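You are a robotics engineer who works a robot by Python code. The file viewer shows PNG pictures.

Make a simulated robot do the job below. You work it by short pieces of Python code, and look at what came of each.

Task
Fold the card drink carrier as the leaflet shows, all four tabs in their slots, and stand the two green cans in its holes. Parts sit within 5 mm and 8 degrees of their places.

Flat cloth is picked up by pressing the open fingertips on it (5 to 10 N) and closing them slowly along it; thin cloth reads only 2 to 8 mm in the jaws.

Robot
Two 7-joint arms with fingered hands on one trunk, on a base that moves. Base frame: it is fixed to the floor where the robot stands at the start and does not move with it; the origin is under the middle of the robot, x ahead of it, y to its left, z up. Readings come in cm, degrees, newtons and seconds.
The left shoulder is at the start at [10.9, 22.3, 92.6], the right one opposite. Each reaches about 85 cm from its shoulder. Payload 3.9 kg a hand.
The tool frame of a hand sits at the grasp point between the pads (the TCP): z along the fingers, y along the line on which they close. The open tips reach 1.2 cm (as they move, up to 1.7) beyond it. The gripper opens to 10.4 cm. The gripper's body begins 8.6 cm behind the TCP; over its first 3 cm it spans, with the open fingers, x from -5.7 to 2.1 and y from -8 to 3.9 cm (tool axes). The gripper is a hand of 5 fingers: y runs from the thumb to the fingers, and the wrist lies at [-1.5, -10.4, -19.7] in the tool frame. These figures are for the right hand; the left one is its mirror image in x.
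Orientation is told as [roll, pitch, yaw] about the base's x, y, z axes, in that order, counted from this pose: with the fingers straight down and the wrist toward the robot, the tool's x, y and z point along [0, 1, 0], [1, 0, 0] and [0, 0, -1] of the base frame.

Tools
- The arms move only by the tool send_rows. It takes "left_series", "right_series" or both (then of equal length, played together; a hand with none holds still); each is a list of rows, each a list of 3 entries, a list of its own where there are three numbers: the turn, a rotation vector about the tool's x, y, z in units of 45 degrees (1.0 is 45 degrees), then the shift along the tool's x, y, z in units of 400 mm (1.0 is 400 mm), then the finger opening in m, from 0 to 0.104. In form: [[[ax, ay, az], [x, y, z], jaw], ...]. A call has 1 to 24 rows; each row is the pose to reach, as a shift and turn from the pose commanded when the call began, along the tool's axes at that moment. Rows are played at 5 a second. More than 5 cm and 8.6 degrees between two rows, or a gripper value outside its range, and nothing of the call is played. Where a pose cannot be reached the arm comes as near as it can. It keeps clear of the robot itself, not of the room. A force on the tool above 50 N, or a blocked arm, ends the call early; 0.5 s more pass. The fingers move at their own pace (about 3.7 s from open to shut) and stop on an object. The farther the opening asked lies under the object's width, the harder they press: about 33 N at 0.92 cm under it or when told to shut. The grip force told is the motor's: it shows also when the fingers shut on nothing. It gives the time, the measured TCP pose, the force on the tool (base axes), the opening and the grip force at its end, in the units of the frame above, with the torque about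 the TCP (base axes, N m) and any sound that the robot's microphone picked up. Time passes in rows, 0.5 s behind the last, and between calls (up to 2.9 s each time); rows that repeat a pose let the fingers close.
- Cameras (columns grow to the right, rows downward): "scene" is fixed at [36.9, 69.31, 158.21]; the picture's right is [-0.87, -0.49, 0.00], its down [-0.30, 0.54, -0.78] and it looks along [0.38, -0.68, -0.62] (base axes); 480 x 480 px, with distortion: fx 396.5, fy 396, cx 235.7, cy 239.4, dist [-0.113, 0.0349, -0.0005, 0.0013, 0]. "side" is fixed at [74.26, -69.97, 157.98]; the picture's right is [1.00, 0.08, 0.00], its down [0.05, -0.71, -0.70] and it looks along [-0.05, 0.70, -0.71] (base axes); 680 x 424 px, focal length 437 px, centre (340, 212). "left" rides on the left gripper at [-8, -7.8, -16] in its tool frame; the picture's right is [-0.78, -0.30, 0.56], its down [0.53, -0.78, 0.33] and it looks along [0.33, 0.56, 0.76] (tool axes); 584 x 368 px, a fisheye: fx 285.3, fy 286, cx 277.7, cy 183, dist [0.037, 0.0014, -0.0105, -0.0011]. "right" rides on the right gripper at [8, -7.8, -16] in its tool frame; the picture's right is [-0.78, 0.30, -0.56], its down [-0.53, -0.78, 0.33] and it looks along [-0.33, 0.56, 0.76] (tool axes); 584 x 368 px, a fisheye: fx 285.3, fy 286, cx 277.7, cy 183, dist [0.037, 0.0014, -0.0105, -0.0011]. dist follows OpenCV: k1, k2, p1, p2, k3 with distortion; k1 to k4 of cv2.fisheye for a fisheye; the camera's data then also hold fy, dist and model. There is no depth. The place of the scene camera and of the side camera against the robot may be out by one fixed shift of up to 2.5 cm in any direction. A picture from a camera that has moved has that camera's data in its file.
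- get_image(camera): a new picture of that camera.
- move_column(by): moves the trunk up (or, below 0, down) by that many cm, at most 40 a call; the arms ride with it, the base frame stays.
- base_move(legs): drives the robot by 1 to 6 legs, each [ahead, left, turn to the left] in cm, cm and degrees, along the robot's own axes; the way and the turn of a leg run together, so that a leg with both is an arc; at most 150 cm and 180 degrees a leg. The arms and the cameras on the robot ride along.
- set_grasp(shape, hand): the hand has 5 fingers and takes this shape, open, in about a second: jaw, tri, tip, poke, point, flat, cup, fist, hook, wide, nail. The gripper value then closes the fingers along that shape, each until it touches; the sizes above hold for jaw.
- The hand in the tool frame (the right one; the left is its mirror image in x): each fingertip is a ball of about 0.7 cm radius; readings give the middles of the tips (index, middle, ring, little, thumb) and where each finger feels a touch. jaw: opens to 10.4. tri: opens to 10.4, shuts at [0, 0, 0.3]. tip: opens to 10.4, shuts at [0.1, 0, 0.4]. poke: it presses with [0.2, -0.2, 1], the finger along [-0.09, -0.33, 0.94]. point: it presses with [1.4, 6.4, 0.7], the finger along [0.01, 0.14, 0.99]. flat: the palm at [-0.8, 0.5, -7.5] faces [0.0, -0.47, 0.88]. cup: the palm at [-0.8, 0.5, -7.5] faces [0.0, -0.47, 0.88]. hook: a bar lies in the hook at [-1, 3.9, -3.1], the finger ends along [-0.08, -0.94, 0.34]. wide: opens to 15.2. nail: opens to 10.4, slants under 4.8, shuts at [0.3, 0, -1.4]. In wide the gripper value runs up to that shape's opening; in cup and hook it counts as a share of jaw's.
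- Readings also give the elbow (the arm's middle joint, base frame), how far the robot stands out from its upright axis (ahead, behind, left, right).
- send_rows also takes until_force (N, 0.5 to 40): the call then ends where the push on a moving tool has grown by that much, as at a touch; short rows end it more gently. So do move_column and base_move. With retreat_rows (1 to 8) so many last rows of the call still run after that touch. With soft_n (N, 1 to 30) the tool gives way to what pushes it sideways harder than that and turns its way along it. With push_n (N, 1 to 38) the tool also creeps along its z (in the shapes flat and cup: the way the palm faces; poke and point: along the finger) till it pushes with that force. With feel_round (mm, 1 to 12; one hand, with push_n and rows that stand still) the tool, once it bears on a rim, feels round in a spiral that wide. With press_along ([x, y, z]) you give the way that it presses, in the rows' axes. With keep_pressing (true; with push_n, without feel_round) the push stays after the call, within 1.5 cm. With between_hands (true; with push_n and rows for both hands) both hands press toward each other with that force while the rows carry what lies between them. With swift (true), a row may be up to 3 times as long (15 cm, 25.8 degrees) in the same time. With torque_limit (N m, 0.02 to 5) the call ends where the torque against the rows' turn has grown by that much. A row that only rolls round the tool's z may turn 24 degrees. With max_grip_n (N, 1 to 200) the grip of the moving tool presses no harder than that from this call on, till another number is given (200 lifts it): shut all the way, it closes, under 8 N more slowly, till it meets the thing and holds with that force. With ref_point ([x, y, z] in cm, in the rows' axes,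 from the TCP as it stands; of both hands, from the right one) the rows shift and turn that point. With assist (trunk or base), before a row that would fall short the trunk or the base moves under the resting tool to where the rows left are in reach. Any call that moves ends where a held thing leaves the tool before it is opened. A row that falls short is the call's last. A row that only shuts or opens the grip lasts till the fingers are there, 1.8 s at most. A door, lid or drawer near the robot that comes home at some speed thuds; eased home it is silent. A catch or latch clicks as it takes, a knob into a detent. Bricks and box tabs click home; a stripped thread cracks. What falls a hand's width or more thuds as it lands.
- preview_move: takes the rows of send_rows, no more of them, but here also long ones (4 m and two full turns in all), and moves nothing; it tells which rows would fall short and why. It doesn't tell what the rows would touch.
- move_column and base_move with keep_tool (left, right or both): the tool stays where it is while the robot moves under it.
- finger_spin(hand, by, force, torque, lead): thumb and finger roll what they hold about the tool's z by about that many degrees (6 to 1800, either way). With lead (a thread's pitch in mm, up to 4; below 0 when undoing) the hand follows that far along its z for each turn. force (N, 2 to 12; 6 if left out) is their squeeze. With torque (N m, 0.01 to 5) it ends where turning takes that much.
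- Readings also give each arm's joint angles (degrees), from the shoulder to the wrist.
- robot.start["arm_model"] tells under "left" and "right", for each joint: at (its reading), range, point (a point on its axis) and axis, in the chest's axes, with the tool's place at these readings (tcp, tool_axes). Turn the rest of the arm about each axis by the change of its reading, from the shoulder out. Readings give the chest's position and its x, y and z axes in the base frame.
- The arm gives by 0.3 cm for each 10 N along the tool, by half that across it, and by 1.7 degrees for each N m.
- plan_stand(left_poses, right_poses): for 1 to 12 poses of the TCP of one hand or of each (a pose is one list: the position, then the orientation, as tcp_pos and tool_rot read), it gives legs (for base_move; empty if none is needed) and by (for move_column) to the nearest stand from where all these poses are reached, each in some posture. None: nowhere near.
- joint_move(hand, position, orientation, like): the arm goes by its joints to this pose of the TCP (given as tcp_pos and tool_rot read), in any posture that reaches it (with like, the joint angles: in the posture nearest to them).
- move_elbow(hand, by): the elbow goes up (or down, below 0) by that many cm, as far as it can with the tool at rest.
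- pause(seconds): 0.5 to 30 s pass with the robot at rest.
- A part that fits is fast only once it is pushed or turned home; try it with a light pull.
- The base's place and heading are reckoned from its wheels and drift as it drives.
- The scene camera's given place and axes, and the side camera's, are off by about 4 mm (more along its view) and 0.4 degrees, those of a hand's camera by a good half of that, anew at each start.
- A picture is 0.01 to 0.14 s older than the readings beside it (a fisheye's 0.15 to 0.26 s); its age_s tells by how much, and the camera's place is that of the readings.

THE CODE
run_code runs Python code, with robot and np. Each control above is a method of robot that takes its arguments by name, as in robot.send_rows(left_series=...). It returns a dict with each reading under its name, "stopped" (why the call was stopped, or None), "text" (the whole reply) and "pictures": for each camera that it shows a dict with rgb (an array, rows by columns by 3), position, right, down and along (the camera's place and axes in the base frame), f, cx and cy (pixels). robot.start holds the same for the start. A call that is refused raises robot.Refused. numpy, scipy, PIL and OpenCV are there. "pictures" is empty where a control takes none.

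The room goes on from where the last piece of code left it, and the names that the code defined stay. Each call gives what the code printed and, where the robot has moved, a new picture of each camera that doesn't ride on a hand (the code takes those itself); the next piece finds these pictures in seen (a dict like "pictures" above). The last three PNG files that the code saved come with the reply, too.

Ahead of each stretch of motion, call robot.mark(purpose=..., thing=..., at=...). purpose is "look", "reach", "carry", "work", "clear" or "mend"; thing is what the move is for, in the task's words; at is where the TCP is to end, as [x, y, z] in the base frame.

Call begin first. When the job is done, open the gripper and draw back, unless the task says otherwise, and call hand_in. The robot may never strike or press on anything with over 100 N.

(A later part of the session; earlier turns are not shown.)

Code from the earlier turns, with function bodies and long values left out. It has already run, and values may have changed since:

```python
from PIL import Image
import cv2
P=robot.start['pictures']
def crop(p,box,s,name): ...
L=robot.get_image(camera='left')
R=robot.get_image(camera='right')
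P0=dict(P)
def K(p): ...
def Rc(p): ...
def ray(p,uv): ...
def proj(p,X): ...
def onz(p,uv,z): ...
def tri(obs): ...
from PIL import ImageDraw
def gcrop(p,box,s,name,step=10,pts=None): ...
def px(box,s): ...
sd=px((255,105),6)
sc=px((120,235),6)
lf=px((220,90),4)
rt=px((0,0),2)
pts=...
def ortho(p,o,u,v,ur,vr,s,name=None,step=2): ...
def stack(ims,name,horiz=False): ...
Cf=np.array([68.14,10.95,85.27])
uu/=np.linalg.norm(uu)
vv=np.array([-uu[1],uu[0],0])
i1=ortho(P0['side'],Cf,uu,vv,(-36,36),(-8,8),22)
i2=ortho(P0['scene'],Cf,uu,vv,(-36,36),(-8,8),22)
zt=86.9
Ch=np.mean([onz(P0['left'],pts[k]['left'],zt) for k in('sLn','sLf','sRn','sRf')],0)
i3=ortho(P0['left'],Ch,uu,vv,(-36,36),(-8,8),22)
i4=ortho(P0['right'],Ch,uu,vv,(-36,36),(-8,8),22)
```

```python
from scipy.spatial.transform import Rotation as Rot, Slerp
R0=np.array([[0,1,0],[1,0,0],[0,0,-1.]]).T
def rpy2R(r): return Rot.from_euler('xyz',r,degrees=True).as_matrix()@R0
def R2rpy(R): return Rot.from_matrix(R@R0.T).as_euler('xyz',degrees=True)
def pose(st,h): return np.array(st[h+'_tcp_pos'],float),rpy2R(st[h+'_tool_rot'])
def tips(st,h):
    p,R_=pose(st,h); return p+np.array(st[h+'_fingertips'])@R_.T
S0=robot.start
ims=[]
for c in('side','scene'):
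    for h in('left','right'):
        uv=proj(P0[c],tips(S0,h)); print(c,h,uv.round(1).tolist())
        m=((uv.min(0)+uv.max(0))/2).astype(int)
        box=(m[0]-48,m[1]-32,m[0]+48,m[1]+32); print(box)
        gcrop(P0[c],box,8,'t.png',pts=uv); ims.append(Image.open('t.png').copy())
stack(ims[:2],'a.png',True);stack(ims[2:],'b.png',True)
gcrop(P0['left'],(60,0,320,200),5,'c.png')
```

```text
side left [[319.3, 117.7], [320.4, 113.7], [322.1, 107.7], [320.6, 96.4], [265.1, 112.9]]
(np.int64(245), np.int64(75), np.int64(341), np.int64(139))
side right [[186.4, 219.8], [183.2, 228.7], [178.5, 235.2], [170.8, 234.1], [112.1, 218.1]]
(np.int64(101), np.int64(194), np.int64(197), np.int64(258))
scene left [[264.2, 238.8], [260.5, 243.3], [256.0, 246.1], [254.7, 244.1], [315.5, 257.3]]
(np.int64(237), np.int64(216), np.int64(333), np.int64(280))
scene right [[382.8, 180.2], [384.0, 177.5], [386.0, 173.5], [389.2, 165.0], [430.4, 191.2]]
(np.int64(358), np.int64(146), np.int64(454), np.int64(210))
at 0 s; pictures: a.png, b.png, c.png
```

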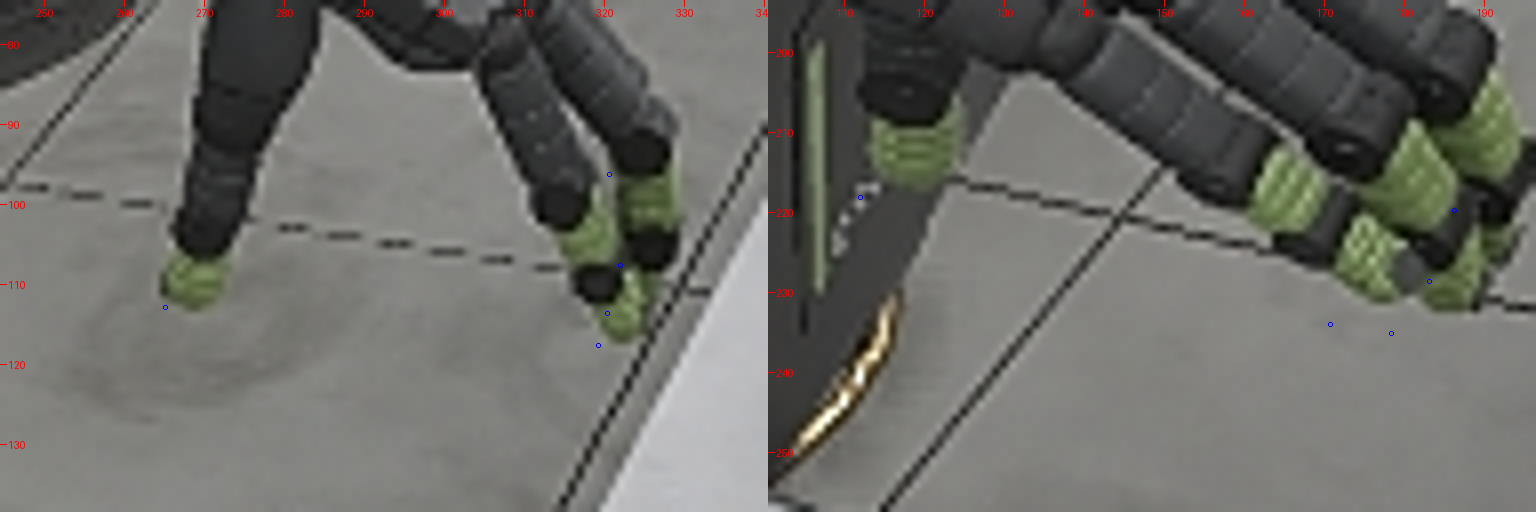

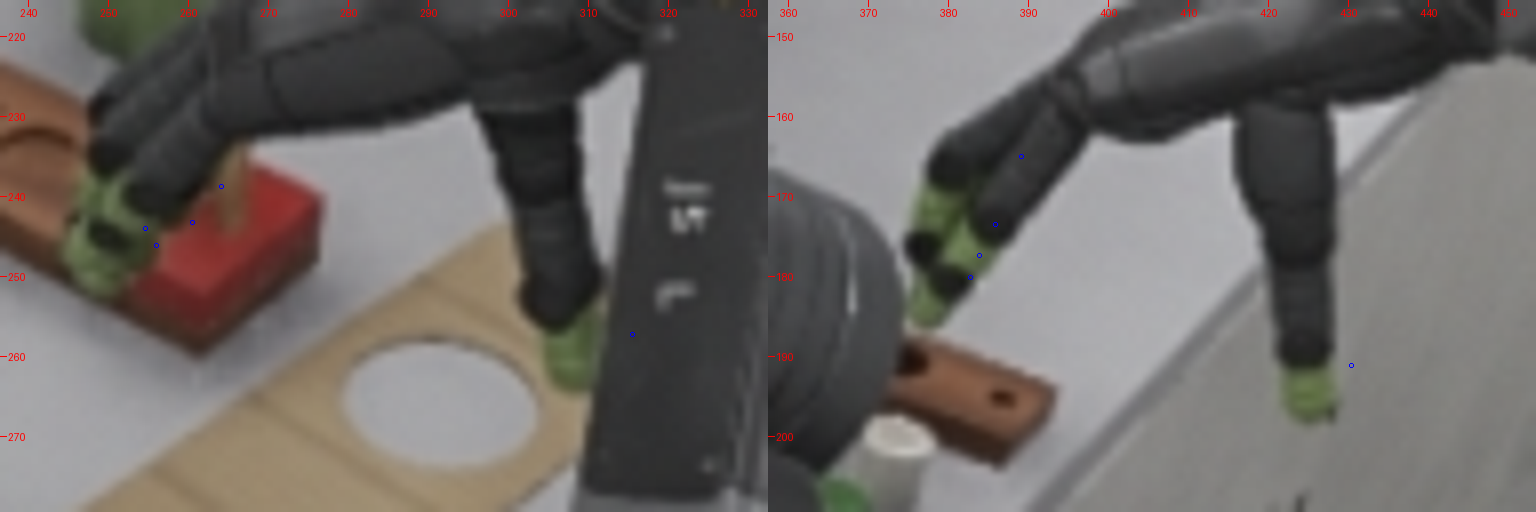

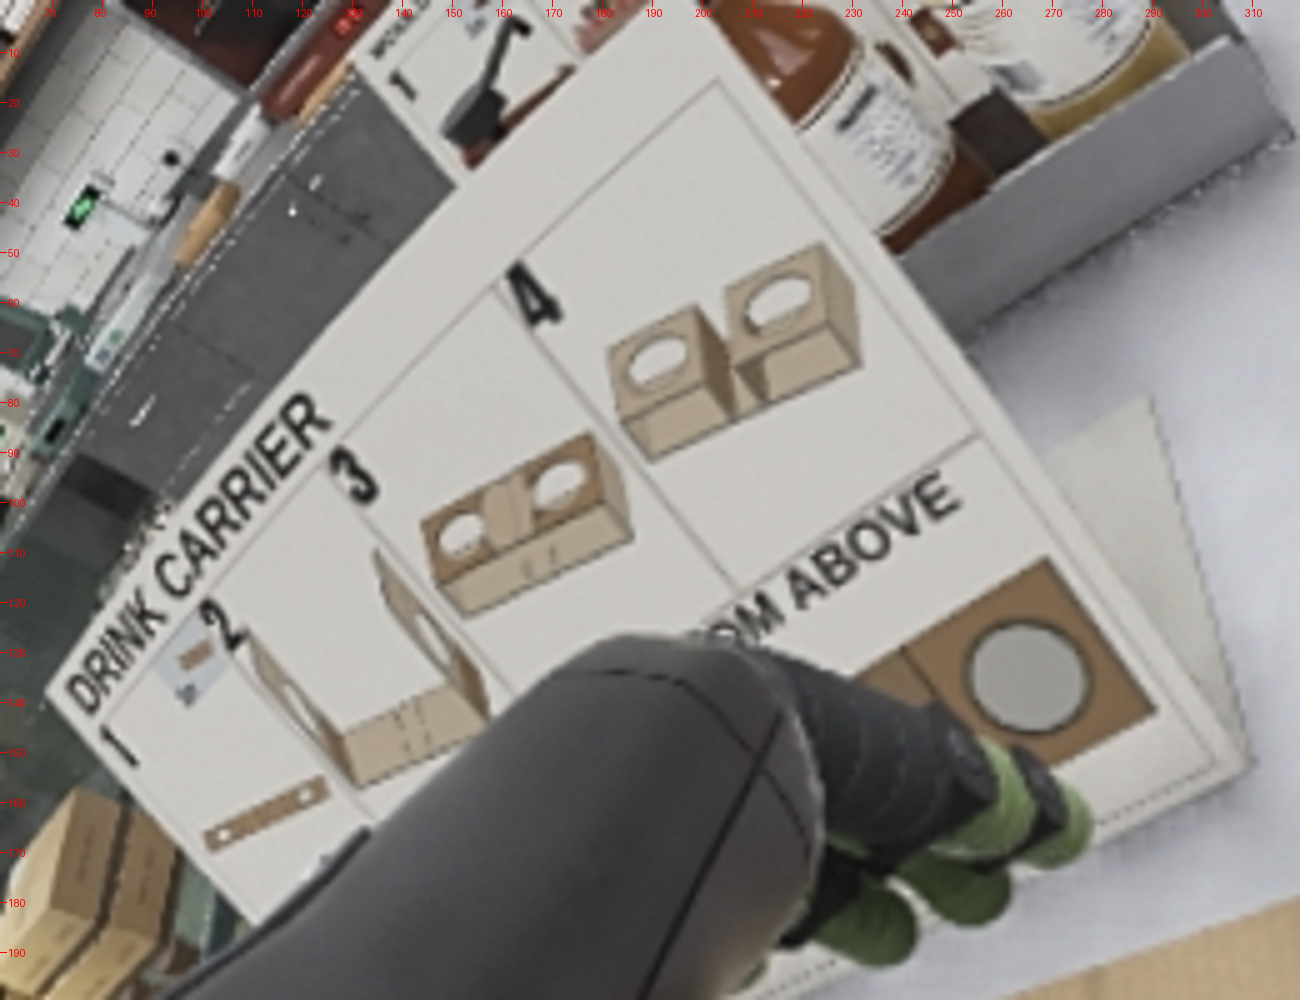

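```python
from scipy.optimize import least_squares
tl=tips(S0,'left');tr=tips(S0,'right')
known=[('side',tl[4],(268.7,110.0)),('side',tl[0],(322.2,114.3)),('side',tr[4],(119.2,212.3)),('side',tr[2],(185.8,228.2)),('side',tr[3],(177.5,227.2)),
('scene',tl[4],(308.4,260.6)),('scene',tl[2],(249.2,249.2)),('scene',tr[4],(425,195.3)),('scene',tr[0],(377.5,184))]
cams=['side','scene','left','right']
def adj(p,c,sh=np.zeros(3)):
    q=dict(p); R_=Rc(p); q['position']=np.array(p['position'])+R_@c[:3]+sh
    R2=R_@Rot.from_rotvec(np.radians(c[3:])).as_matrix(); q['right'],q['down'],q['along']=R2.T
    return q
def cardpts(g):
    cx,cy,cz,a,Lh,Wh,su,sv,hu=g; a=np.radians(a); v=np.array([np.cos(a),np.sin(a),0]);u=np.array([v[1],-v[0],0]);C=np.array([cx,cy,cz])
    d=dict(Rn=(Lh,-Wh),Rf=(Lh,Wh),Ln=(-Lh,-Wh),Lf=(-Lh,Wh),sLn=(-su,-sv),sLf=(-su,sv),sRn=(su,-sv),sRf=(su,sv),hR=(hu,0),hL=(-hu,0))
    return {k:C+x*u+y*v for k,(x,y) in d.items()}
def res(x):
    sh=x[:3];cc=x[3:27].reshape(4,6);g=x[27:]
    Q={c:adj(P0[c],cc[i],sh if i<2 else np.zeros(3)) for i,c in enumerate(cams)}
    r=list(sh/1.5)
    for i in range(4): r+=list(cc[i]/(np.array([.25,.25,.4,.25,.25,.25])*(1 if i<2 else .6)))
    X=cardpts(g)
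    for k,o in pts.items():
        for c,uv in o.items(): r+=list((proj(Q[c],X[k])-uv)/.5)
    for c,Xk,uv in known: r+=list((proj(Q[c],Xk)-uv)/.8)
    return np.array(r)
x0=np.r_[np.zeros(27),67,9,86.5,-16,29.6,4.7,1.6,2.5,20.2]
so=least_squares(res,x0);x=so.x;print(x[:3],x[3:27].reshape(4,6),x[27:],so.cost,np.sqrt(np.diag(np.linalg.inv(so.jac.T@so.jac)))[27:])
CAL={c:(x[3+6*i:9+6*i],x[:3] if i<2 else np.zeros(3)) for i,c in enumerate(cams)}
def cal(p,c): return adj(p,*CAL[c])
Q0={c:cal(P0[c],c) for c in cams}
g0=x[27:]
def frame(cx,cy,cz,a):
    a=np.radians(a); v=np.array([np.cos(a),np.sin(a),0]);return np.array([cx,cy,cz]),np.array([v[1],-v[0],0]),v
C,uu,vv=frame(*g0[:4])
stack([ortho(Q0[c],C,uu,vv,(-36,36),(-16,9),20) for c in cams[:3]],'a.png')
ortho(Q0['left'],C,uu,vv,(-4,32),(-7,7),44,'b.png',1)
```

```text
[-0.68 -1.2   0.09] [[ 0.02  0.1  -0.06 -0.03  0.08 -0.09]
 [ 0.01 -0.   -0.22  0.16  0.19 -0.16]
 [-0.13  0.17  0.43 -0.14 -0.15  0.05]
 [ 0.25  0.24  0.09 -0.18  0.25  0.  ]] [ 67.47   9.34  85.4  -16.05  29.61   4.72   1.61   2.5   20.34] 23.32673496516069 [0.1  0.11 0.12 0.1  0.08 0.03 0.03 0.03 0.07]
at 0 s; pictures: a.png, b.png
```

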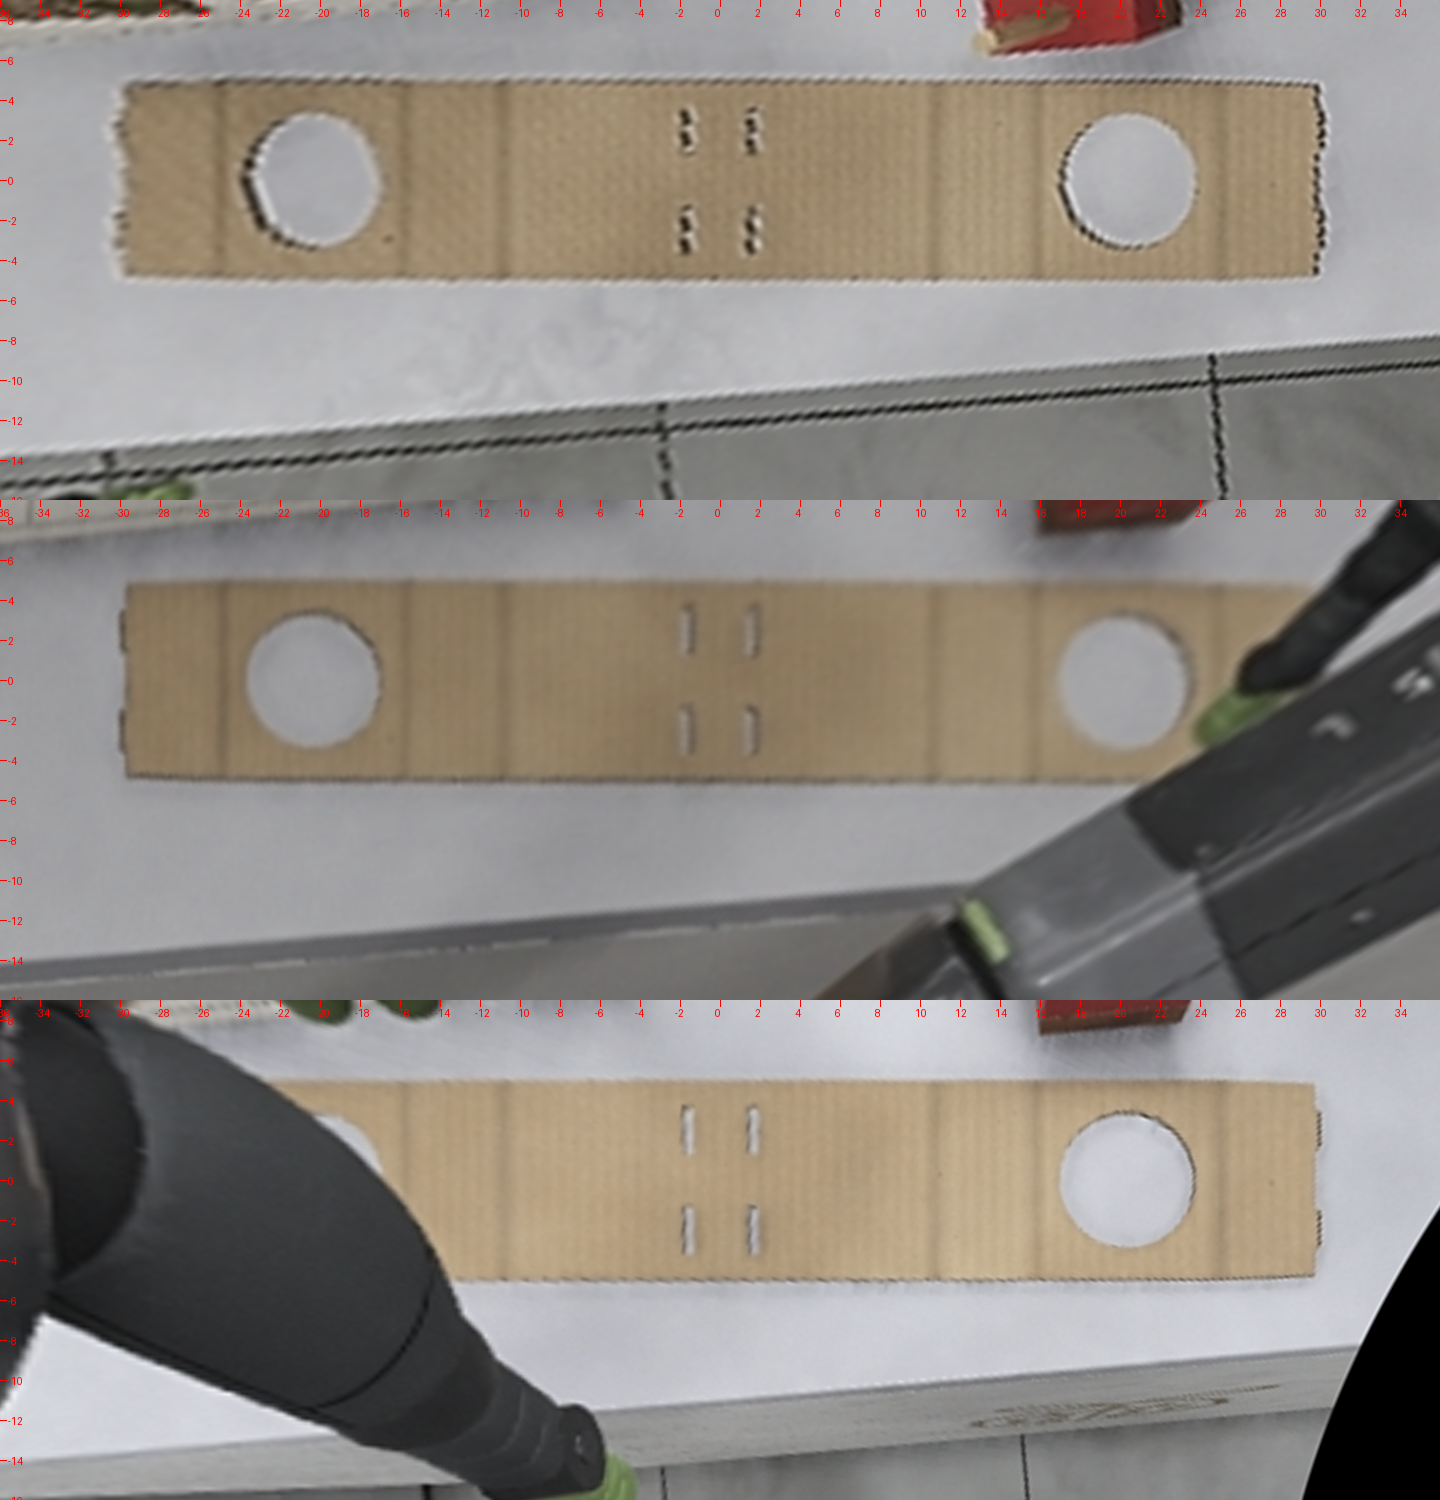

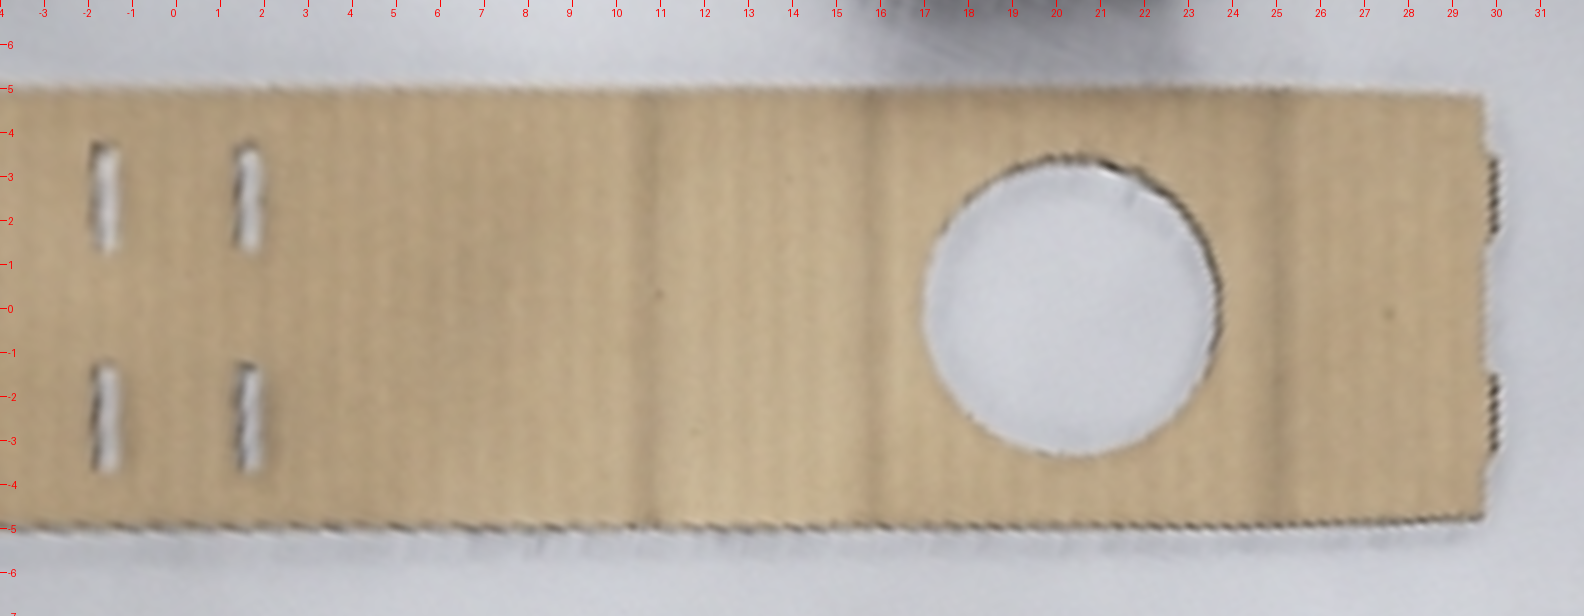

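```python
AM=S0['arm_model']
def fk(h,q,full=False):
    m=AM[h];T=np.eye(4);ps=[];ax=[]
    for i in range(7):
        a=np.array(m['axis'][i]);a=a/np.linalg.norm(a);p=np.array(m['point'][i])
        ps.append(T[:3,:3]@p+T[:3,3]);ax.append(T[:3,:3]@a)
        t=np.radians(q[i]-m['at'][i]);Kx=np.array([[0,-a[2],a[1]],[a[2],0,-a[0]],[-a[1],a[0],0]])
        Rr=np.eye(3)+np.sin(t)*Kx+(1-np.cos(t))*Kx@Kx
        M=np.eye(4);M[:3,:3]=Rr;M[:3,3]=p-Rr@p;T=T@M
    p=T[:3,:3]@m['tcp']+T[:3,3];R_=T[:3,:3]@np.array(m['tool_axes']).T
    return (p,R_,np.array(ps),np.array(ax)) if full else (p,R_)
def ik(h,p,R_,q,chest,it=40,null=0.3):
    cp,cR=chest;p=cR.T@(p-cp);R_=cR.T@R_;rg=np.array(AM[h]['range']);q=np.array(q,float);mid=rg.mean(1);hw=(rg[:,1]-rg[:,0])/2
    for k in range(it):
        pp,RR,ps,ax=fk(h,q,True)
        e=np.r_[(p-pp)/20,Rot.from_matrix(R_@RR.T).as_rotvec()]
        J=np.r_[np.cross(ax,pp-ps).T/20,ax.T]
        Ji=J.T@np.linalg.inv(J@J.T+1e-3*np.eye(6))
        dq=Ji@e
        if k<it-4: dq+=null*(np.eye(7)-Ji@J)@(-((q-mid)/hw)**5)
        n=np.abs(dq).max()
        if n>.3:dq*=.3/n
        q=np.clip(q+np.degrees(dq),rg[:,0],rg[:,1])
    pp,RR,ps,ax=fk(h,q,True)
    return q,np.linalg.norm(p-pp)+np.degrees(Rot.from_matrix(R_@RR.T).magnitude())/3,ps@cR.T+cp
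def chest(st): return np.array(st['chest position']),np.array(st['chest axes']).T
ZZ=np.array([0,0,1.])
TE=C-10.8*vv; _,tu,tv=frame(0,0,0,-11.13); print('edge',TE,tu,tv)
C1=TE+tv*(4.95-3.2)
B,W,T_,G=10.75,5.03,9.2,2.2
def flap(a1,a2,a3,g=G):
    t1=np.radians(a1);t2=np.radians(a1+a2);t3=np.radians(a1+a2+a3)
    return B+W*np.cos(t1)+T_*np.cos(t2)+g*np.cos(t3),W*np.sin(t1)+T_*np.sin(t2)+g*np.sin(t3),a1+a2+a3
def gpose(h,Cc,u,v,uh,var,vo=-3.7):
    s=1 if h=='right' else -1
    a,b,t=uh;t=np.radians(t)
    n=-np.sin(t)*s*u+np.cos(t)*ZZ
    y=n if var=='a' else -n
    return Cc+s*a*u+b*ZZ+vo*v,np.array([np.cross(y,v),y,v]).T
keys=np.array([(0,0,0),(70,10,0),(90,45,30),(92,70,95),(90,90,90)],float)
def angpath(keys,step=8):
    o=[keys[0]]
    for a,b in zip(keys[:-1],keys[1:]):
        n=int(np.ceil(max(abs((b-a).sum()),np.abs(b-a).max())/step))
        o+=[a+(b-a)*(i+1)/n for i in range(n)]
    return o
def mkchest(back,side,z,pitch):
    cp=TE-tv*back+tu*side;cp[2]=z
    return cp,Rot.from_euler('yz',[pitch,-11.13],degrees=True).as_matrix()
print((chest(S0)[0]-TE)@tv,(chest(S0)[0]-TE)@tu)
rng=np.random.default_rng(0)
def trial(h,var,ch,n=14,verbose=False):
    rg=np.array(AM[h]['range']);path=[gpose(h,C1,tu,tv,flap(*a),var) for a in angpath(keys)]
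    out={}
    for k in range(n):
        q0=np.r_[40,40,0,80,rng.uniform(rg[4:,0],rg[4:,1])]
        q,e,ps=ik(h,*path[0],q0,ch,60)
        if e>.2: continue
        key=tuple((q[4:]//120).astype(int))
        if key in out: continue
        qs=[q];es=[]
        for P_ in path[1:]:
            q,e,ps=ik(h,*P_,q,ch,8);qs.append(q);es.append(e)
        out[key]=(max(es),np.array(qs))
    return out
for z,pitch in((94,20),(108,12),(122,5)):
  for side in(0,15):
    for var in'ab':
        for k,(e,qs) in trial('right',var,mkchest(47,side,z,pitch)).items():
            print(z,side,var,round(e,1),qs[0].round(),qs[-1].round(),np.abs(np.diff(qs,axis=0)).max().round())
```

```text
edge [57.09 12.33 85.4 ] [-0.19 -0.98  0.  ] [ 0.98 -0.19  0.  ]
-46.33177087486839 21.82443499263062
94 0 a 57.1 [ 11.  -4.  17. 133. 108. -16. -99.] [ 150.  -21. -127.  112.   76. -115. -114.] 73.0
94 0 a 0.9 [  7.  44.  -9. 133. -92. -39. 117.] [ 150.  -21. -127.  112.   76. -115. -114.] 24.0
94 0 a 0.8 [  7.  13.   8. 133.  41.   7. -26.] [ 150.  -21. -127.  112.   76. -115. -114.] 12.0
94 0 a 0.9 [  9.   4.  13. 133. -46.   8.  58.] [ 150.  -21. -127.  112.   76. -115. -114.] 21.0
94 15 a 15.3 [  7. -13. -12. 132. -16.   7.  -2.] [ 140.  -23. -121.   82.   71. -115. -131.] 10.0
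94 15 a 52.4 [ 22.  22. -35. 132.  88.  41. -93.] [ 140.  -23. -121.   82.   71. -115. -131.] 46.0
94 15 a 15.3 [ 22.  22. -36. 132. -92. -41.  87.] [ 140.  -23. -121.   82.   71. -115. -131.] 16.0
94 15 a 15.3 [  7. -13. -12. 132. -19.   7.   1.] [ 140.  -23. -121.   82.   71. -115. -131.] 10.0
94 15 b 42.6 [127.  37. -99. 141.  49. -94. -75.] [ 170.  -23. -147.  124.   23.  -76. -172.] 7.0
94 15 b 9.1 [ 128.   37. -100.  141. -131.   93.  106.] [ 153.   -9. -127.  124. -164.   77. -124.] 11.0
108 0 a 5.3 [   2.  -19.   30.  110.  132.  -47. -131.] [ 115.  -23. -141.  101.   69. -115. -103.] 14.0
108 0 a 5.3 [ -1.  41. -24. 110.  60.  56. -38.] [ 115.  -23. -141.  101.   69. -115. -103.] 23.0
108 0 a 5.3 [  18.   57.  -55.  110. -103.  -76.  133.] [ 115.  -23. -141.  101.   69. -115. -103.] 24.0
108 0 a 5.3 [ -7.   7.   6. 110.   4.  35.   6.] [ 115.  -23. -141.  101.   69. -115. -103.] 16.0
108 0 b 66.6 [  38.   69.  -50.  141.   12.  -71. -108.] [ 170.  -23. -147.  144.  -44.  -95. -172.] 21.0
108 0 b 1.4 [ 13. -17.  17. 141.   4. -88. 156.] [ 48.  39. -74. 131. -35. -46. -13.] 11.0
108 15 a 18.0 [  9.  25. -43. 109.  60.  56. -60.] [ 100.  -23. -132.   71.   52. -115. -126.] 29.0
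108 15 b 58.7 [  58.   36.  -73.  137.    3. -100. -103.] [ 164.  -23. -147.  128.    4. -106. -172.] 19.0
108 15 b 0.2 [ 11.  -6. -25. 137. 156.  86.  12.] [  90.    6. -115.  114.  154.   78. -162.] 12.0
108 15 b 23.2 [  99.   34. -115.  137. -162.   93.  113.] [ 130.  -23. -147.  116. -164.   92. -106.] 13.0
122 0 a 1.7 [ -4.  25. -23.  77.  36.  69. -16.] [  21.   -3.  -70.   78.  -75. -105. -172.] 10.0
122 0 a 6.5 [  16.   42.  -67.   77. -109.  -90.  149.] [  76.  -23. -147.   78.   44. -115. -110.] 22.0
122 0 a 6.6 [-7.  8.  1. 77.  6. 62.  3.] [  23.   -2.  -72.   78.  -72. -107. -172.] 14.0
122 0 a 1.7 [   6.  -22.   49.   77.  129.  -76. -142.] [  21.   -3.  -69.   78.  -75. -104. -172.] 16.0
122 0 b 56.2 [  15.   58.  -54.  123.  -13.  -56. -101.] [ 107.  -23. -147.  108.   22. -115. -172.] 21.0
122 0 b 0.0 [ -9. -17.  18. 123.  13. -56. 150.] [ 25.  35. -72. 109. -73. -33.  15.] 12.0
122 15 a 11.6 [  19.   25.  -72.   76. -112.  -88.  133.] [  37.  -23.  -91.   36.  -47. -113. -159.] 20.0
122 15 a 11.6 [ -3.   7. -27.  76.  26.  66. -26.] [  34.  -23.  -85.   36.  -55. -111. -161.] 10.0
122 15 b 58.4 [  24.   33.  -66.  119.  -20.  -77. -107.] [  87.  -23. -147.   74.    9. -115. -172.] 25.0
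122 15 b 0.0 [ -3.  10. -32. 119. 154.  62.  38.] [  -3.  -11.  -37.   94.   16.   -4. -120.] 13.0
at 0 s; pictures: none, as the robot has not moved
```

```python
def swiv(h,ps):
    s,e,w=ps[1],ps[3],ps[5];d=(w-s)/np.linalg.norm(w-s)
    a=-ZZ+d*d[2];a/=np.linalg.norm(a);b=np.cross(d,a)*(1 if h=='left' else -1)
    return np.degrees(np.arctan2((e-s)@b,(e-s)@a))
def iks(h,p,R_,q,ch,sw,it=12):
    cp,cR=ch;p=cR.T@(p-cp);R_=cR.T@R_;q=np.array(q,float)
    for k in range(it):
        pp,RR,ps,ax=fk(h,q,True);s0=swiv(h,ps@cR.T)
        e=np.r_[(p-pp)/20,Rot.from_matrix(R_@RR.T).as_rotvec(),np.radians(sw-s0)]
        if np.abs(e).max()<2e-3: break
        js=np.zeros(7)
        for i in range(4):
            p2=ps.copy();p2[i+1:]+=1e-3*np.cross(ax[i],ps[i+1:]-ps[i]);js[i]=np.radians(swiv(h,p2@cR.T)-s0)/1e-3
        J=np.r_[np.cross(ax,pp-ps).T/20,ax.T,js[None]]
        dq=np.linalg.solve(J.T@J+1e-4*np.eye(7),J.T@e);n=np.abs(dq).max()
        q+=np.degrees(dq*(min(1,.5/n)))
    return q,np.abs(e).max(),ps@cR.T+cp
keys=np.array([(0,0,0),(25,28,10),(70,45,35),(88,70,80),(90,90,90)],float)
path=[gpose('right',C1,tu,tv,flap(*a),'b') for a in angpath(keys,20)]
rg=np.array(AM['right']['range'])
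import time;t0=time.time()
for z,pitch in((112,12),(122,8)):
  for back in(42,50,58):
    for side in (0,10):
      s=''
      for sw in(-15,0,20,40,60):
        ch=mkchest(back,side,z,pitch);q=[-9,-17,18,123,13,-56,150];qs=[];E=0
        for i,P_ in enumerate(path):
            q,e,ps=iks('right',*P_,q,ch,sw,30 if i==0 else 10);qs.append(q);E=max(E,e)
        qs=np.array(qs);mg=np.minimum(qs-rg[:,0],rg[:,1]-qs).min(0)
        s+=f' | {sw}: m{mg.min():.0f}(j{mg.argmin()+1}) s{np.abs(qs[:,5]).min():.0f} j5 {qs[0,4]:.0f}>{qs[-1,4]:.0f} j7 {qs[0,6]:.0f}>{qs[-1,6]:.0f}'+('X' if E>.01 else '')
      print(z,back,side,s)
print(time.time()-t0)
for h in('left','right'):
    ch=chest(S0);pp,RR,ps,ax=fk(h,S0[h+'_joint angles'],True);print(h,swiv(h,ps@ch[1].T),ps@ch[1].T+ch[0])
def pl(P_): return [float(a) for a in np.r_[P_[0],R2rpy(P_[1])]]
lp=[gpose('left',C1,tu,tv,flap(*a),'b') for a in keys];rp=[gpose('right',C1,tu,tv,flap(*a),'b') for a in keys]
print(robot.plan_stand(left_poses=[pl(a) for a in lp],right_poses=[pl(a) for a in rp]))
```

```text
112 42 0  | -15: m-161(j5) s11 j5 10>-325 j7 155>229 | 0: m-6(j4) s2 j5 10>14 j7 170>-102 | 20: m-18(j7) s18 j5 8>-22 j7 190>-56 | 40: m-39(j7) s34 j5 5>-43 j7 211>-25 | 60: m-60(j7) s50 j5 1>-51 j7 232>-6
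112 42 10  | -15: m-11(j7) s5 j5 -17>-9 j7 183>-93 | 0: m-26(j7) s19 j5 -18>-29 j7 198>-64 | 20: m-45(j7) s35 j5 -17>-43 j7 217>-38 | 40: m-63(j7) s51 j5 -14>-47 j7 235>-20 | 60: m-83(j7) s66 j5 -10>-46 j7 255>-5
112 50 0  | -15: m-155(j5) s15 j5 5>-319 j7 159>223 | 0: m-165(j5) s8 j5 7>-329 j7 174>243 | 20: m-21(j7) s10 j5 8>4 j7 193>-78 | 40: m-41(j7) s23 j5 9>-26 j7 213>-36 | 60: m-60(j7) s37 j5 9>-41 j7 232>-8
112 50 10  | -15: m-10(j5) s5 j5 -14>-166 j7 178>65 | 0: m-20(j7) s8 j5 -12>-6 j7 192>-85 | 20: m-39(j7) s24 j5 -9>-27 j7 211>-49 | 40: m-58(j7) s37 j5 -5>-38 j7 230>-24 | 60: m-76(j7) s51 j5 -0>-41 j7 248>-5
112 58 0  | -15: m-151(j5) s18 j5 2>-315 j7 161>218 | 0: m-156(j5) s10 j5 5>-320 j7 175>234 | 20: m-21(j7) s4 j5 9>23 j7 193>-94 | 40: m-40(j7) s15 j5 12>-11 j7 212>-47 | 60: m-58(j7) s27 j5 14>-36 j7 230>-8
112 58 10  | -15: m-168(j5) s11 j5 -13>-332 j7 176>232 | 0: m-17(j7) s0 j5 -9>-167 j7 189>78 | 20: m-35(j7) s15 j5 -4>-12 j7 207>-62 | 40: m-53(j7) s27 j5 1>-30 j7 225>-28 | 60: m-71(j7) s38 j5 7>-38 j7 243>-4
122 42 0  | -15: m-118(j5) s18 j5 17>-282 j7 148>185 | 0: m-130(j5) s6 j5 12>-294 j7 165>204 | 20: m-23(j7) s12 j5 3>-76 j7 190>-3 | 40: m-44(j7) s29 j5 -6>-77 j7 215>8 | 60: m-67(j7) s46 j5 -14>-73 j7 239>15
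122 42 10  | -15: m-42(j5) s4 j5 -16>-206 j7 189>106 | 0: m-34(j7) s15 j5 -21>-69 j7 206>-21 | 20: m-54(j7) s30 j5 -25>-71 j7 226>-7 | 40: m-73(j7) s46 j5 -25>-67 j7 245>2 | 60: m-91(j7) s61 j5 -23>-62 j7 263>11
122 50 0  | -15: m-124(j5) s26 j5 10>-288 j7 155>190 | 0: m-126(j5) s14 j5 8>-290 j7 171>201 | 20: m-32(j5) s4 j5 4>-196 j7 193>119 | 40: m-43(j7) s18 j5 -1>-71 j7 215>6 | 60: m-66(j7) s33 j5 -5>-71 j7 238>18
122 50 10  | -15: m-143(j5) s10 j5 -12>-307 j7 181>207 | 0: m-39(j5) s6 j5 -14>-203 j7 197>113 | 20: m-45(j7) s18 j5 -16>-64 j7 217>-12 | 40: m-65(j7) s32 j5 -15>-65 j7 237>3 | 60: m-83(j7) s46 j5 -13>-61 j7 255>14
122 58 0  | -15: m-124(j5) s30 j5 6>-288 j7 158>188 | 0: m-121(j5) s19 j5 6>-285 j7 173>196 | 20: m-128(j5) s6 j5 5>-292 j7 193>216 | 40: m-42(j7) s9 j5 4>-75 j7 214>13 | 60: m-63(j7) s24 j5 2>-74 j7 235>27
122 58 10  | -15: m-128(j5) s16 j5 -11>-292 j7 178>191 | 0: m-143(j5) s6 j5 -11>-307 j7 193>217 | 20: m-41(j7) s9 j5 -10>-61 j7 213>-14 | 40: m-59(j7) s21 j5 -8>-69 j7 231>9 | 60: m-78(j7) s34 j5 -5>-64 j7 250>21
2.2654051780700684
left 68.14342201269599 [[ 10.93  15.29  92.64]
 [ 10.93  22.24  92.63]
 [ 19.56  25.45  96.08]
 [ 39.77  31.36 105.39]
 [ 43.33  25.42 112.45]
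 [ 47.23  10.88 126.44]
 [ 50.55  10.88 122.06]]
right 108.16254202704361 [[ 10.93 -15.41  92.63]
 [ 10.94 -22.37  92.63]
 [ 10.19 -29.57  99.27]
 [  9.8  -45.47 115.92]
 [ 16.43 -40.3  121.1 ]
 [ 30.04 -26.86 128.67]
 [ 33.35 -26.87 124.28]]
code8:39: UserWarning: Gimbal lock detected. Setting third angle to zero since it is not possible to uniquely determine all angles.
  print(robot.plan_stand(left_poses=[pl(a) for a in lp],right_poses=[pl(a) for a in rp]))
{'stopped': None, 'text': 'legs: []\nby: 0.0', 'legs': [], 'by': 0.0, 'pictures': {}}
at 0 s; pictures: scene, side
```

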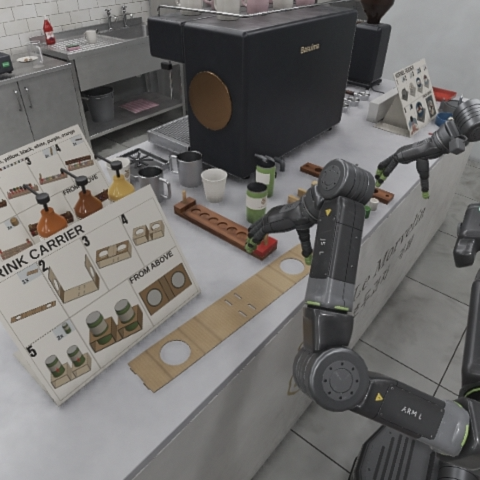

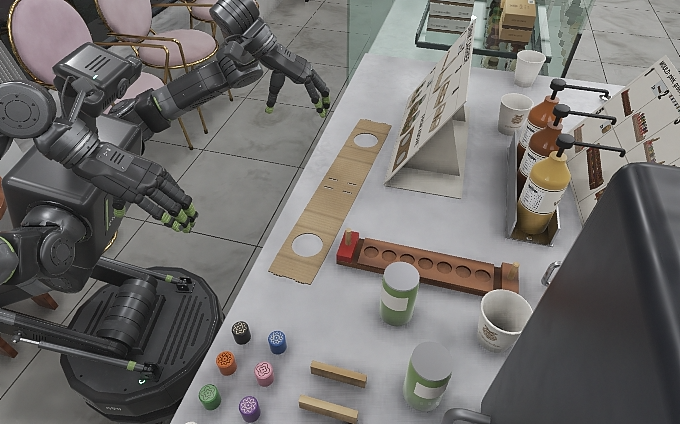

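```python
def gpose(h,Cc,u,v,uh,var,vo=-3.7,phi=0):
    s=1 if h=='right' else -1
    a,b,t=uh;t=np.radians(t)
    n=-np.sin(t)*s*u+np.cos(t)*ZZ; d=np.cos(t)*s*u+np.sin(t)*ZZ
    y=n if var=='a' else -n
    z=np.cos(np.radians(phi))*v+np.sin(np.radians(phi))*d
    return Cc+s*a*u+b*ZZ+vo*v,np.array([np.cross(y,z),y,z]).T
for phi in(15,30):
 path=[gpose('right',C1,tu,tv,flap(*a),'b',phi=phi) for a in angpath(keys,15)]
 for z,pitch in((94,20),(104,16),(114,12)):
  for back in(48,58,66):
    for side in (0,12):
      s=''
      for sw in(0,20,40,60):
        ch=mkchest(back,side,z,pitch);q=[-3,10,-32,119,134,62,38];qs=[];E=0
        for i,P_ in enumerate(path):
            q,e,ps=iks('right',*P_,q,ch,sw,30 if i==0 else 10);qs.append(q);E=max(E,e)
        qs=np.array(qs);mg=np.minimum(qs-rg[:,0],rg[:,1]-qs).min(0)
        s+=f' | {sw}: m{mg.min():.0f}(j{mg.argmin()+1}) s{np.abs(qs[:,5]).min():.0f} j5 {qs[0,4]:.0f}>{qs[-1,4]:.0f} j7 {qs[0,6]:.0f}>{qs[-1,6]:.0f}'+('X' if E>.01 else '')
      print(phi,z,back,side,s)
```

```text
15 94 48 0  | 0: m-92(j7) s25 j5 162>194 j7 2>-264 | 20: m-73(j7) s34 j5 180>199 j7 25>-245 | 40: m-55(j7) s43 j5 197>202 j7 48>-227 | 60: m-47(j5) s51 j5 211>203 j7 68>-209
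15 94 48 12  | 0: m-87(j7) s27 j5 140>175 j7 9>-259 | 20: m-69(j7) s40 j5 157>181 j7 28>-241 | 40: m-50(j7) s53 j5 180>186 j7 53>-222 | 60: m-38(j5) s63 j5 202>191 j7 78>-204
15 94 58 0  | 0: m-97(j7) s16 j5 165>201 j7 6>-269 | 20: m-80(j7) s23 j5 180>206 j7 25>-252 | 40: m-64(j7) s30 j5 195>209 j7 44>-236 | 60: m-46(j7) s35 j5 208>209 j7 62>-218
15 94 58 12  | 0: m-91(j7) s18 j5 150>185 j7 15>-263 | 20: m-74(j7) s28 j5 166>190 j7 32>-246 | 40: m-56(j7) s38 j5 183>194 j7 51>-228 | 60: m-38(j7) s45 j5 201>197 j7 70>-210
15 94 66 0  | 0: m-103(j7) s7 j5 166>205 j7 9>-275 | 20: m-88(j7) s13 j5 180>211 j7 25>-260 | 40: m-72(j7) s19 j5 194>215 j7 42>-244 | 60: m-55(j7) s23 j5 207>216 j7 57>-227
15 94 66 12  | 0: m-96(j7) s9 j5 154>191 j7 18>-268 | 20: m-80(j7) s19 j5 169>197 j7 33>-252 | 40: m-63(j7) s26 j5 185>201 j7 49>-235 | 60: m-46(j7) s32 j5 200>204 j7 65>-218
15 104 48 0  | 0: m-98(j7) s7 j5 165>195 j7 10>-270 | 20: m-77(j7) s17 j5 173>193 j7 29>-249 | 40: m-56(j7) s30 j5 182>189 j7 49>-228 | 60: m-34(j7) s41 j5 191>183 j7 68>-206
15 104 48 12  | 0: m-85(j7) s16 j5 145>174 j7 23>-257 | 20: m-65(j7) s30 j5 156>174 j7 40>-237 | 40: m-45(j7) s44 j5 170>174 j7 60>-217 | 60: m-26(j7) s57 j5 187>175 j7 81>-198
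15 104 58 0  | 0: m-2(j5) s5 j5 166>23 j7 11>-96 | 20: m-85(j7) s10 j5 175>203 j7 29>-257 | 40: m-65(j7) s19 j5 185>200 j7 47>-237 | 60: m-42(j7) s29 j5 195>194 j7 64>-214
15 104 58 12  | 0: m-93(j7) s8 j5 151>185 j7 23>-265 | 20: m-73(j7) s18 j5 163>185 j7 39>-245 | 40: m-53(j7) s30 j5 176>185 j7 57>-225 | 60: m-32(j7) s40 j5 190>183 j7 74>-204
15 104 66 0  | 0: m-2(j5) s9 j5 166>-152 j7 12>78 | 20: m-12(j5) s4 j5 176>30 j7 28>-85 | 40: m-74(j7) s10 j5 187>210 j7 45>-246 | 60: m-51(j7) s18 j5 197>204 j7 61>-223
15 104 66 12  | 0: m2(j2) s5 j5 154>13 j7 24>-91 | 20: m-80(j7) s10 j5 166>194 j7 39>-252 | 40: m-60(j7) s19 j5 179>193 j7 54>-232 | 60: m-39(j7) s27 j5 192>191 j7 70>-211
15 114 48 0  | 0: m-0(j5) s11 j5 164>-160 j7 16>82 | 20: m-2(j5) s4 j5 166>9 j7 35>-72 | 40: m-52(j7) s20 j5 170>175 j7 54>-224 | 60: m-25(j7) s34 j5 175>163 j7 73>-197
15 114 48 12  | 0: m-82(j7) s7 j5 145>173 j7 36>-254 | 20: m-58(j7) s22 j5 153>165 j7 52>-230 | 40: m-36(j7) s37 j5 162>161 j7 69>-208 | 60: m-19(j6) s51 j5 174>159 j7 87>-188
15 114 58 0  | 0: m-1(j5) s16 j5 165>-151 j7 16>74 | 20: m-6(j5) s5 j5 170>23 j7 33>-84 | 40: m-65(j7) s11 j5 176>192 j7 51>-237 | 60: m-34(j7) s22 j5 182>176 j7 69>-206
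15 114 58 12  | 0: m9(j2) s5 j5 150>7 j7 32>-87 | 20: m-70(j7) s11 j5 159>180 j7 47>-242 | 40: m-45(j7) s24 j5 169>173 j7 63>-217 | 60: m-21(j7) s35 j5 180>167 j7 80>-193
15 114 66 0  | 0: m-1(j5) s21 j5 165>-145 j7 17>67 | 20: m-8(j5) s9 j5 172>-146 j7 33>86 | 40: m-15(j5) s3 j5 179>26 j7 49>-69 | 60: m-44(j7) s12 j5 187>189 j7 65>-216
15 114 66 12  | 0: m1(j5) s10 j5 152>-163 j7 31>82 | 20: m2(j5) s6 j5 162>12 j7 46>-73 | 40: m-54(j7) s13 j5 172>183 j7 60>-226 | 60: m-26(j7) s22 j5 183>174 j7 75>-198
30 94 48 0  | 0: m-81(j7) s14 j5 141>199 j7 8>-253 | 20: m-63(j7) s22 j5 158>210 j7 28>-235 | 40: m-54(j5) s29 j5 181>218 j7 53>-219 | 60: m-59(j5) s36 j5 203>223 j7 78>-205
30 94 48 12  | 0: m-79(j7) s16 j5 125>181 j7 18>-251 | 20: m-61(j7) s29 j5 142>192 j7 33>-233 | 40: m-44(j7) s41 j5 167>202 j7 57>-216 | 60: m-46(j5) s50 j5 197>210 j7 86>-200
30 94 58 0  | 0: m7(j6) s6 j5 148>23 j7 16>-79 | 20: m-72(j7) s11 j5 164>214 j7 33>-244 | 40: m-60(j5) s17 j5 182>222 j7 52>-230 | 60: m-63(j5) s21 j5 200>227 j7 71>-217
30 94 58 12  | 0: m-83(j7) s9 j5 135>189 j7 25>-255 | 20: m-68(j7) s17 j5 152>199 j7 40>-240 | 40: m-53(j7) s26 j5 173>208 j7 58>-225 | 60: m-52(j5) s33 j5 195>216 j7 78>-210
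30 94 66 0  | 0: m10(j5) s5 j5 150>-154 j7 21>95 | 20: m-2(j5) s2 j5 166>37 j7 36>-72 | 40: m-69(j5) s6 j5 182>226 j7 51>-240 | 60: m-71(j5) s10 j5 199>233 j7 67>-229
30 94 66 12  | 0: m-1(j2) s5 j5 140>14 j7 31>-80 | 20: m-75(j7) s9 j5 157>204 j7 44>-247 | 40: m-62(j7) s15 j5 175>214 j7 58>-234 | 60: m-58(j5) s20 j5 194>222 j7 74>-221
30 104 48 0  | 0: m2(j5) s9 j5 146>-162 j7 22>101 | 20: m4(j6) s8 j5 157>23 j7 39>-61 | 40: m-52(j7) s16 j5 171>206 j7 59>-224 | 60: m-42(j5) s26 j5 186>206 j7 81>-206
30 104 48 12  | 0: m-79(j7) s6 j5 131>181 j7 34>-251 | 20: m-61(j7) s18 j5 145>187 j7 49>-233 | 40: m-43(j7) s32 j5 164>192 j7 68>-215 | 60: m-32(j5) s44 j5 186>196 j7 91>-197
30 104 58 0  | 0: m7(j5) s13 j5 149>-157 j7 25>95 | 20: m3(j5) s7 j5 161>-150 j7 40>111 | 40: m-62(j7) s9 j5 175>214 j7 58>-234 | 60: m-51(j5) s16 j5 189>215 j7 76>-217
30 104 58 12  | 0: m-7(j5) s7 j5 138>-171 j7 36>103 | 20: m-69(j7) s7 j5 152>196 j7 50>-241 | 40: m-52(j7) s18 j5 169>201 j7 66>-224 | 60: m-41(j5) s28 j5 187>205 j7 84>-207
30 104 66 0  | 0: m11(j5) s19 j5 150>-153 j7 28>89 | 20: m1(j5) s12 j5 163>-145 j7 42>103 | 40: m-13(j5) s5 j5 177>41 j7 57>-63 | 60: m-62(j5) s6 j5 191>225 j7 72>-229
30 104 66 12  | 0: m-2(j5) s14 j5 141>-166 j7 39>97 | 20: m9(j5) s5 j5 155>22 j7 51>-68 | 40: m-61(j7) s7 j5 171>208 j7 65>-233 | 60: m-49(j5) s15 j5 188>213 j7 80>-218
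30 114 48 0  | 0: m3(j5) s24 j5 146>-161 j7 35>94 | 20: m3(j5) s11 j5 153>-161 j7 51>113 | 40: m-54(j7) s7 j5 162>195 j7 68>-226 | 60: m-32(j7) s19 j5 173>190 j7 86>-204
30 114 48 12  | 0: m-15(j5) s9 j5 134>-179 j7 49>109 | 20: m-60(j7) s9 j5 145>181 j7 63>-232 | 40: m-40(j7) s25 j5 160>182 j7 79>-212 | 60: m-21(j6) s38 j5 177>182 j7 98>-192
30 114 58 0  | 0: m9(j5) s28 j5 148>-155 j7 34>87 | 20: m7(j5) s16 j5 157>-152 j7 49>104 | 40: m-4(j5) s7 j5 168>-152 j7 65>123X | 60: m-44(j7) s10 j5 179>204 j7 82>-216
30 114 58 12  | 0: m-6(j5) s16 j5 138>-170 j7 47>100 | 20: m-4(j5) s2 j5 150>-168 j7 60>118 | 40: m-51(j7) s12 j5 164>193 j7 75>-223 | 60: m-30(j7) s23 j5 180>193 j7 91>-202
30 114 66 0  | 0: m14(j5) s32 j5 149>-150 j7 36>81 | 20: m5(j5) s21 j5 159>-145 j7 49>96 | 40: m-6(j5) s11 j5 170>-142 j7 64>112 | 60: m-18(j5) s6 j5 182>37 j7 78>-49
30 114 66 12  | 0: m1(j5) s21 j5 139>-163 j7 49>93 | 20: m5(j5) s11 j5 153>-159 j7 60>109 | 40: m-3(j5) s1 j5 167>24 j7 73>-53 | 60: m-42(j7) s13 j5 182>204 j7 86>-214
at 0 s; pictures: none, as the robot has not moved
```

```python
import warnings;warnings.filterwarnings('ignore')
def rel(P0_,P1,jaw):
    return [[float(a) for a in np.degrees(Rot.from_matrix(P0_[1].T@P1[1]).as_rotvec())/45],[float(a) for a in P0_[1].T@(P1[0]-P0_[0])/40],float(jaw)/100]
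def toch(P_,chA,chB):
    M=chB[1]@chA[1].T; M=Rot.from_matrix(M).as_matrix()
    return chB[0]+M@(P_[0]-chA[0]),M@P_[1]
def prev(h,path,st,ch=None):
    if ch is not None: path=[toch(a,ch,chest(st)) for a in path]
    p0=pose(st,h)
    try: return robot.preview_move(**{h+'_series':[rel(p0,a,3) for a in path]})
    except robot.Refused as e: return {'text':'REF '+str(e)}
path=[gpose('right',C1,tu,tv,flap(*a),'b',phi=30) for a in angpath(keys,16)];print(len(path))
t0=time.time();r=prev('right',path,S0,mkchest(60,0,114,12));print(r,time.time()-t0)
t0=time.time();r=prev('right',path,S0);print(r,time.time()-t0)
```

```text
19
{'stopped': None, 'text': 'right hand would fall short: row 1, 2, 3, 4, 5, 6, 7, 8, 9, 10, 11, 12, 13, 14, 15, 16, 17, 18, 19 (row 1: joint 1, 2 at its end (1 is at the shoulder); short by 4.0 cm and 11.0 degrees; another posture of the arm reaches the last pose; with assist the robot looks for a place from which the rows are in reach)\nright fingertips at the last pose, as now bent (base frame): [[60.6, 4.3, 59.2], [61.7, 4.4, 60.5], [62.5, 4.4, 62.0], [61.9, 4.2, 64.4], [60.9, -7.4, 59.7]]', 'right hand would fall short': 'row 1, 2, 3, 4, 5, 6, 7, 8, 9, 10, 11, 12, 13, 14, 15, 16, 17, 18, 19 (row 1: joint 1, 2 at its end (1 is at the shoulder); short by 4.0 cm and 11.0 degrees; another posture of the arm reaches the last pose; with assist the robot looks for a place from which the rows are in reach)', 'right fingertips at the last pose, as now bent (base frame)': [[60.6, 4.3, 59.2], [61.7, 4.4, 60.5], [62.5, 4.4, 62.0], [61.9, 4.2, 64.4], [60.9, -7.4, 59.7]], 'pictures': {}} 1.5409419536590576
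{'stopped': None, 'text': 'right hand would fall short: row 1, 2, 3, 4, 5, 6, 7, 8, 9, 10, 11, 12, 13, 14, 15, 16, 17, 18, 19 (row 1: joint 2 at its end (1 is at the shoulder); short by 13.1 cm and 72.0 degrees; another posture of the arm reaches the last pose; with assist the robot looks for a place from which the rows are in reach)\nright fingertips at the last pose, as now bent (base frame): [[55.8, 17.0, 87.7], [56.7, 16.9, 89.1], [57.2, 16.8, 90.8], [56.3, 16.8, 93.0], [53.7, 5.5, 88.3]]', 'right hand would fall short': 'row 1, 2, 3, 4, 5, 6, 7, 8, 9, 10, 11, 12, 13, 14, 15, 16, 17, 18, 19 (row 1: joint 2 at its end (1 is at the shoulder); short by 13.1 cm and 72.0 degrees; another posture of the arm reaches the last pose; with assist the robot looks for a place from which the rows are in reach)', 'right fingertips at the last pose, as now bent (base frame)': [[55.8, 17.0, 87.7], [56.7, 16.9, 89.1], [57.2, 16.8, 90.8], [56.3, 16.8, 93.0], [53.7, 5.5, 88.3]], 'pictures': {}} 1.7252683639526367
at 0 s; pictures: scene, side
```

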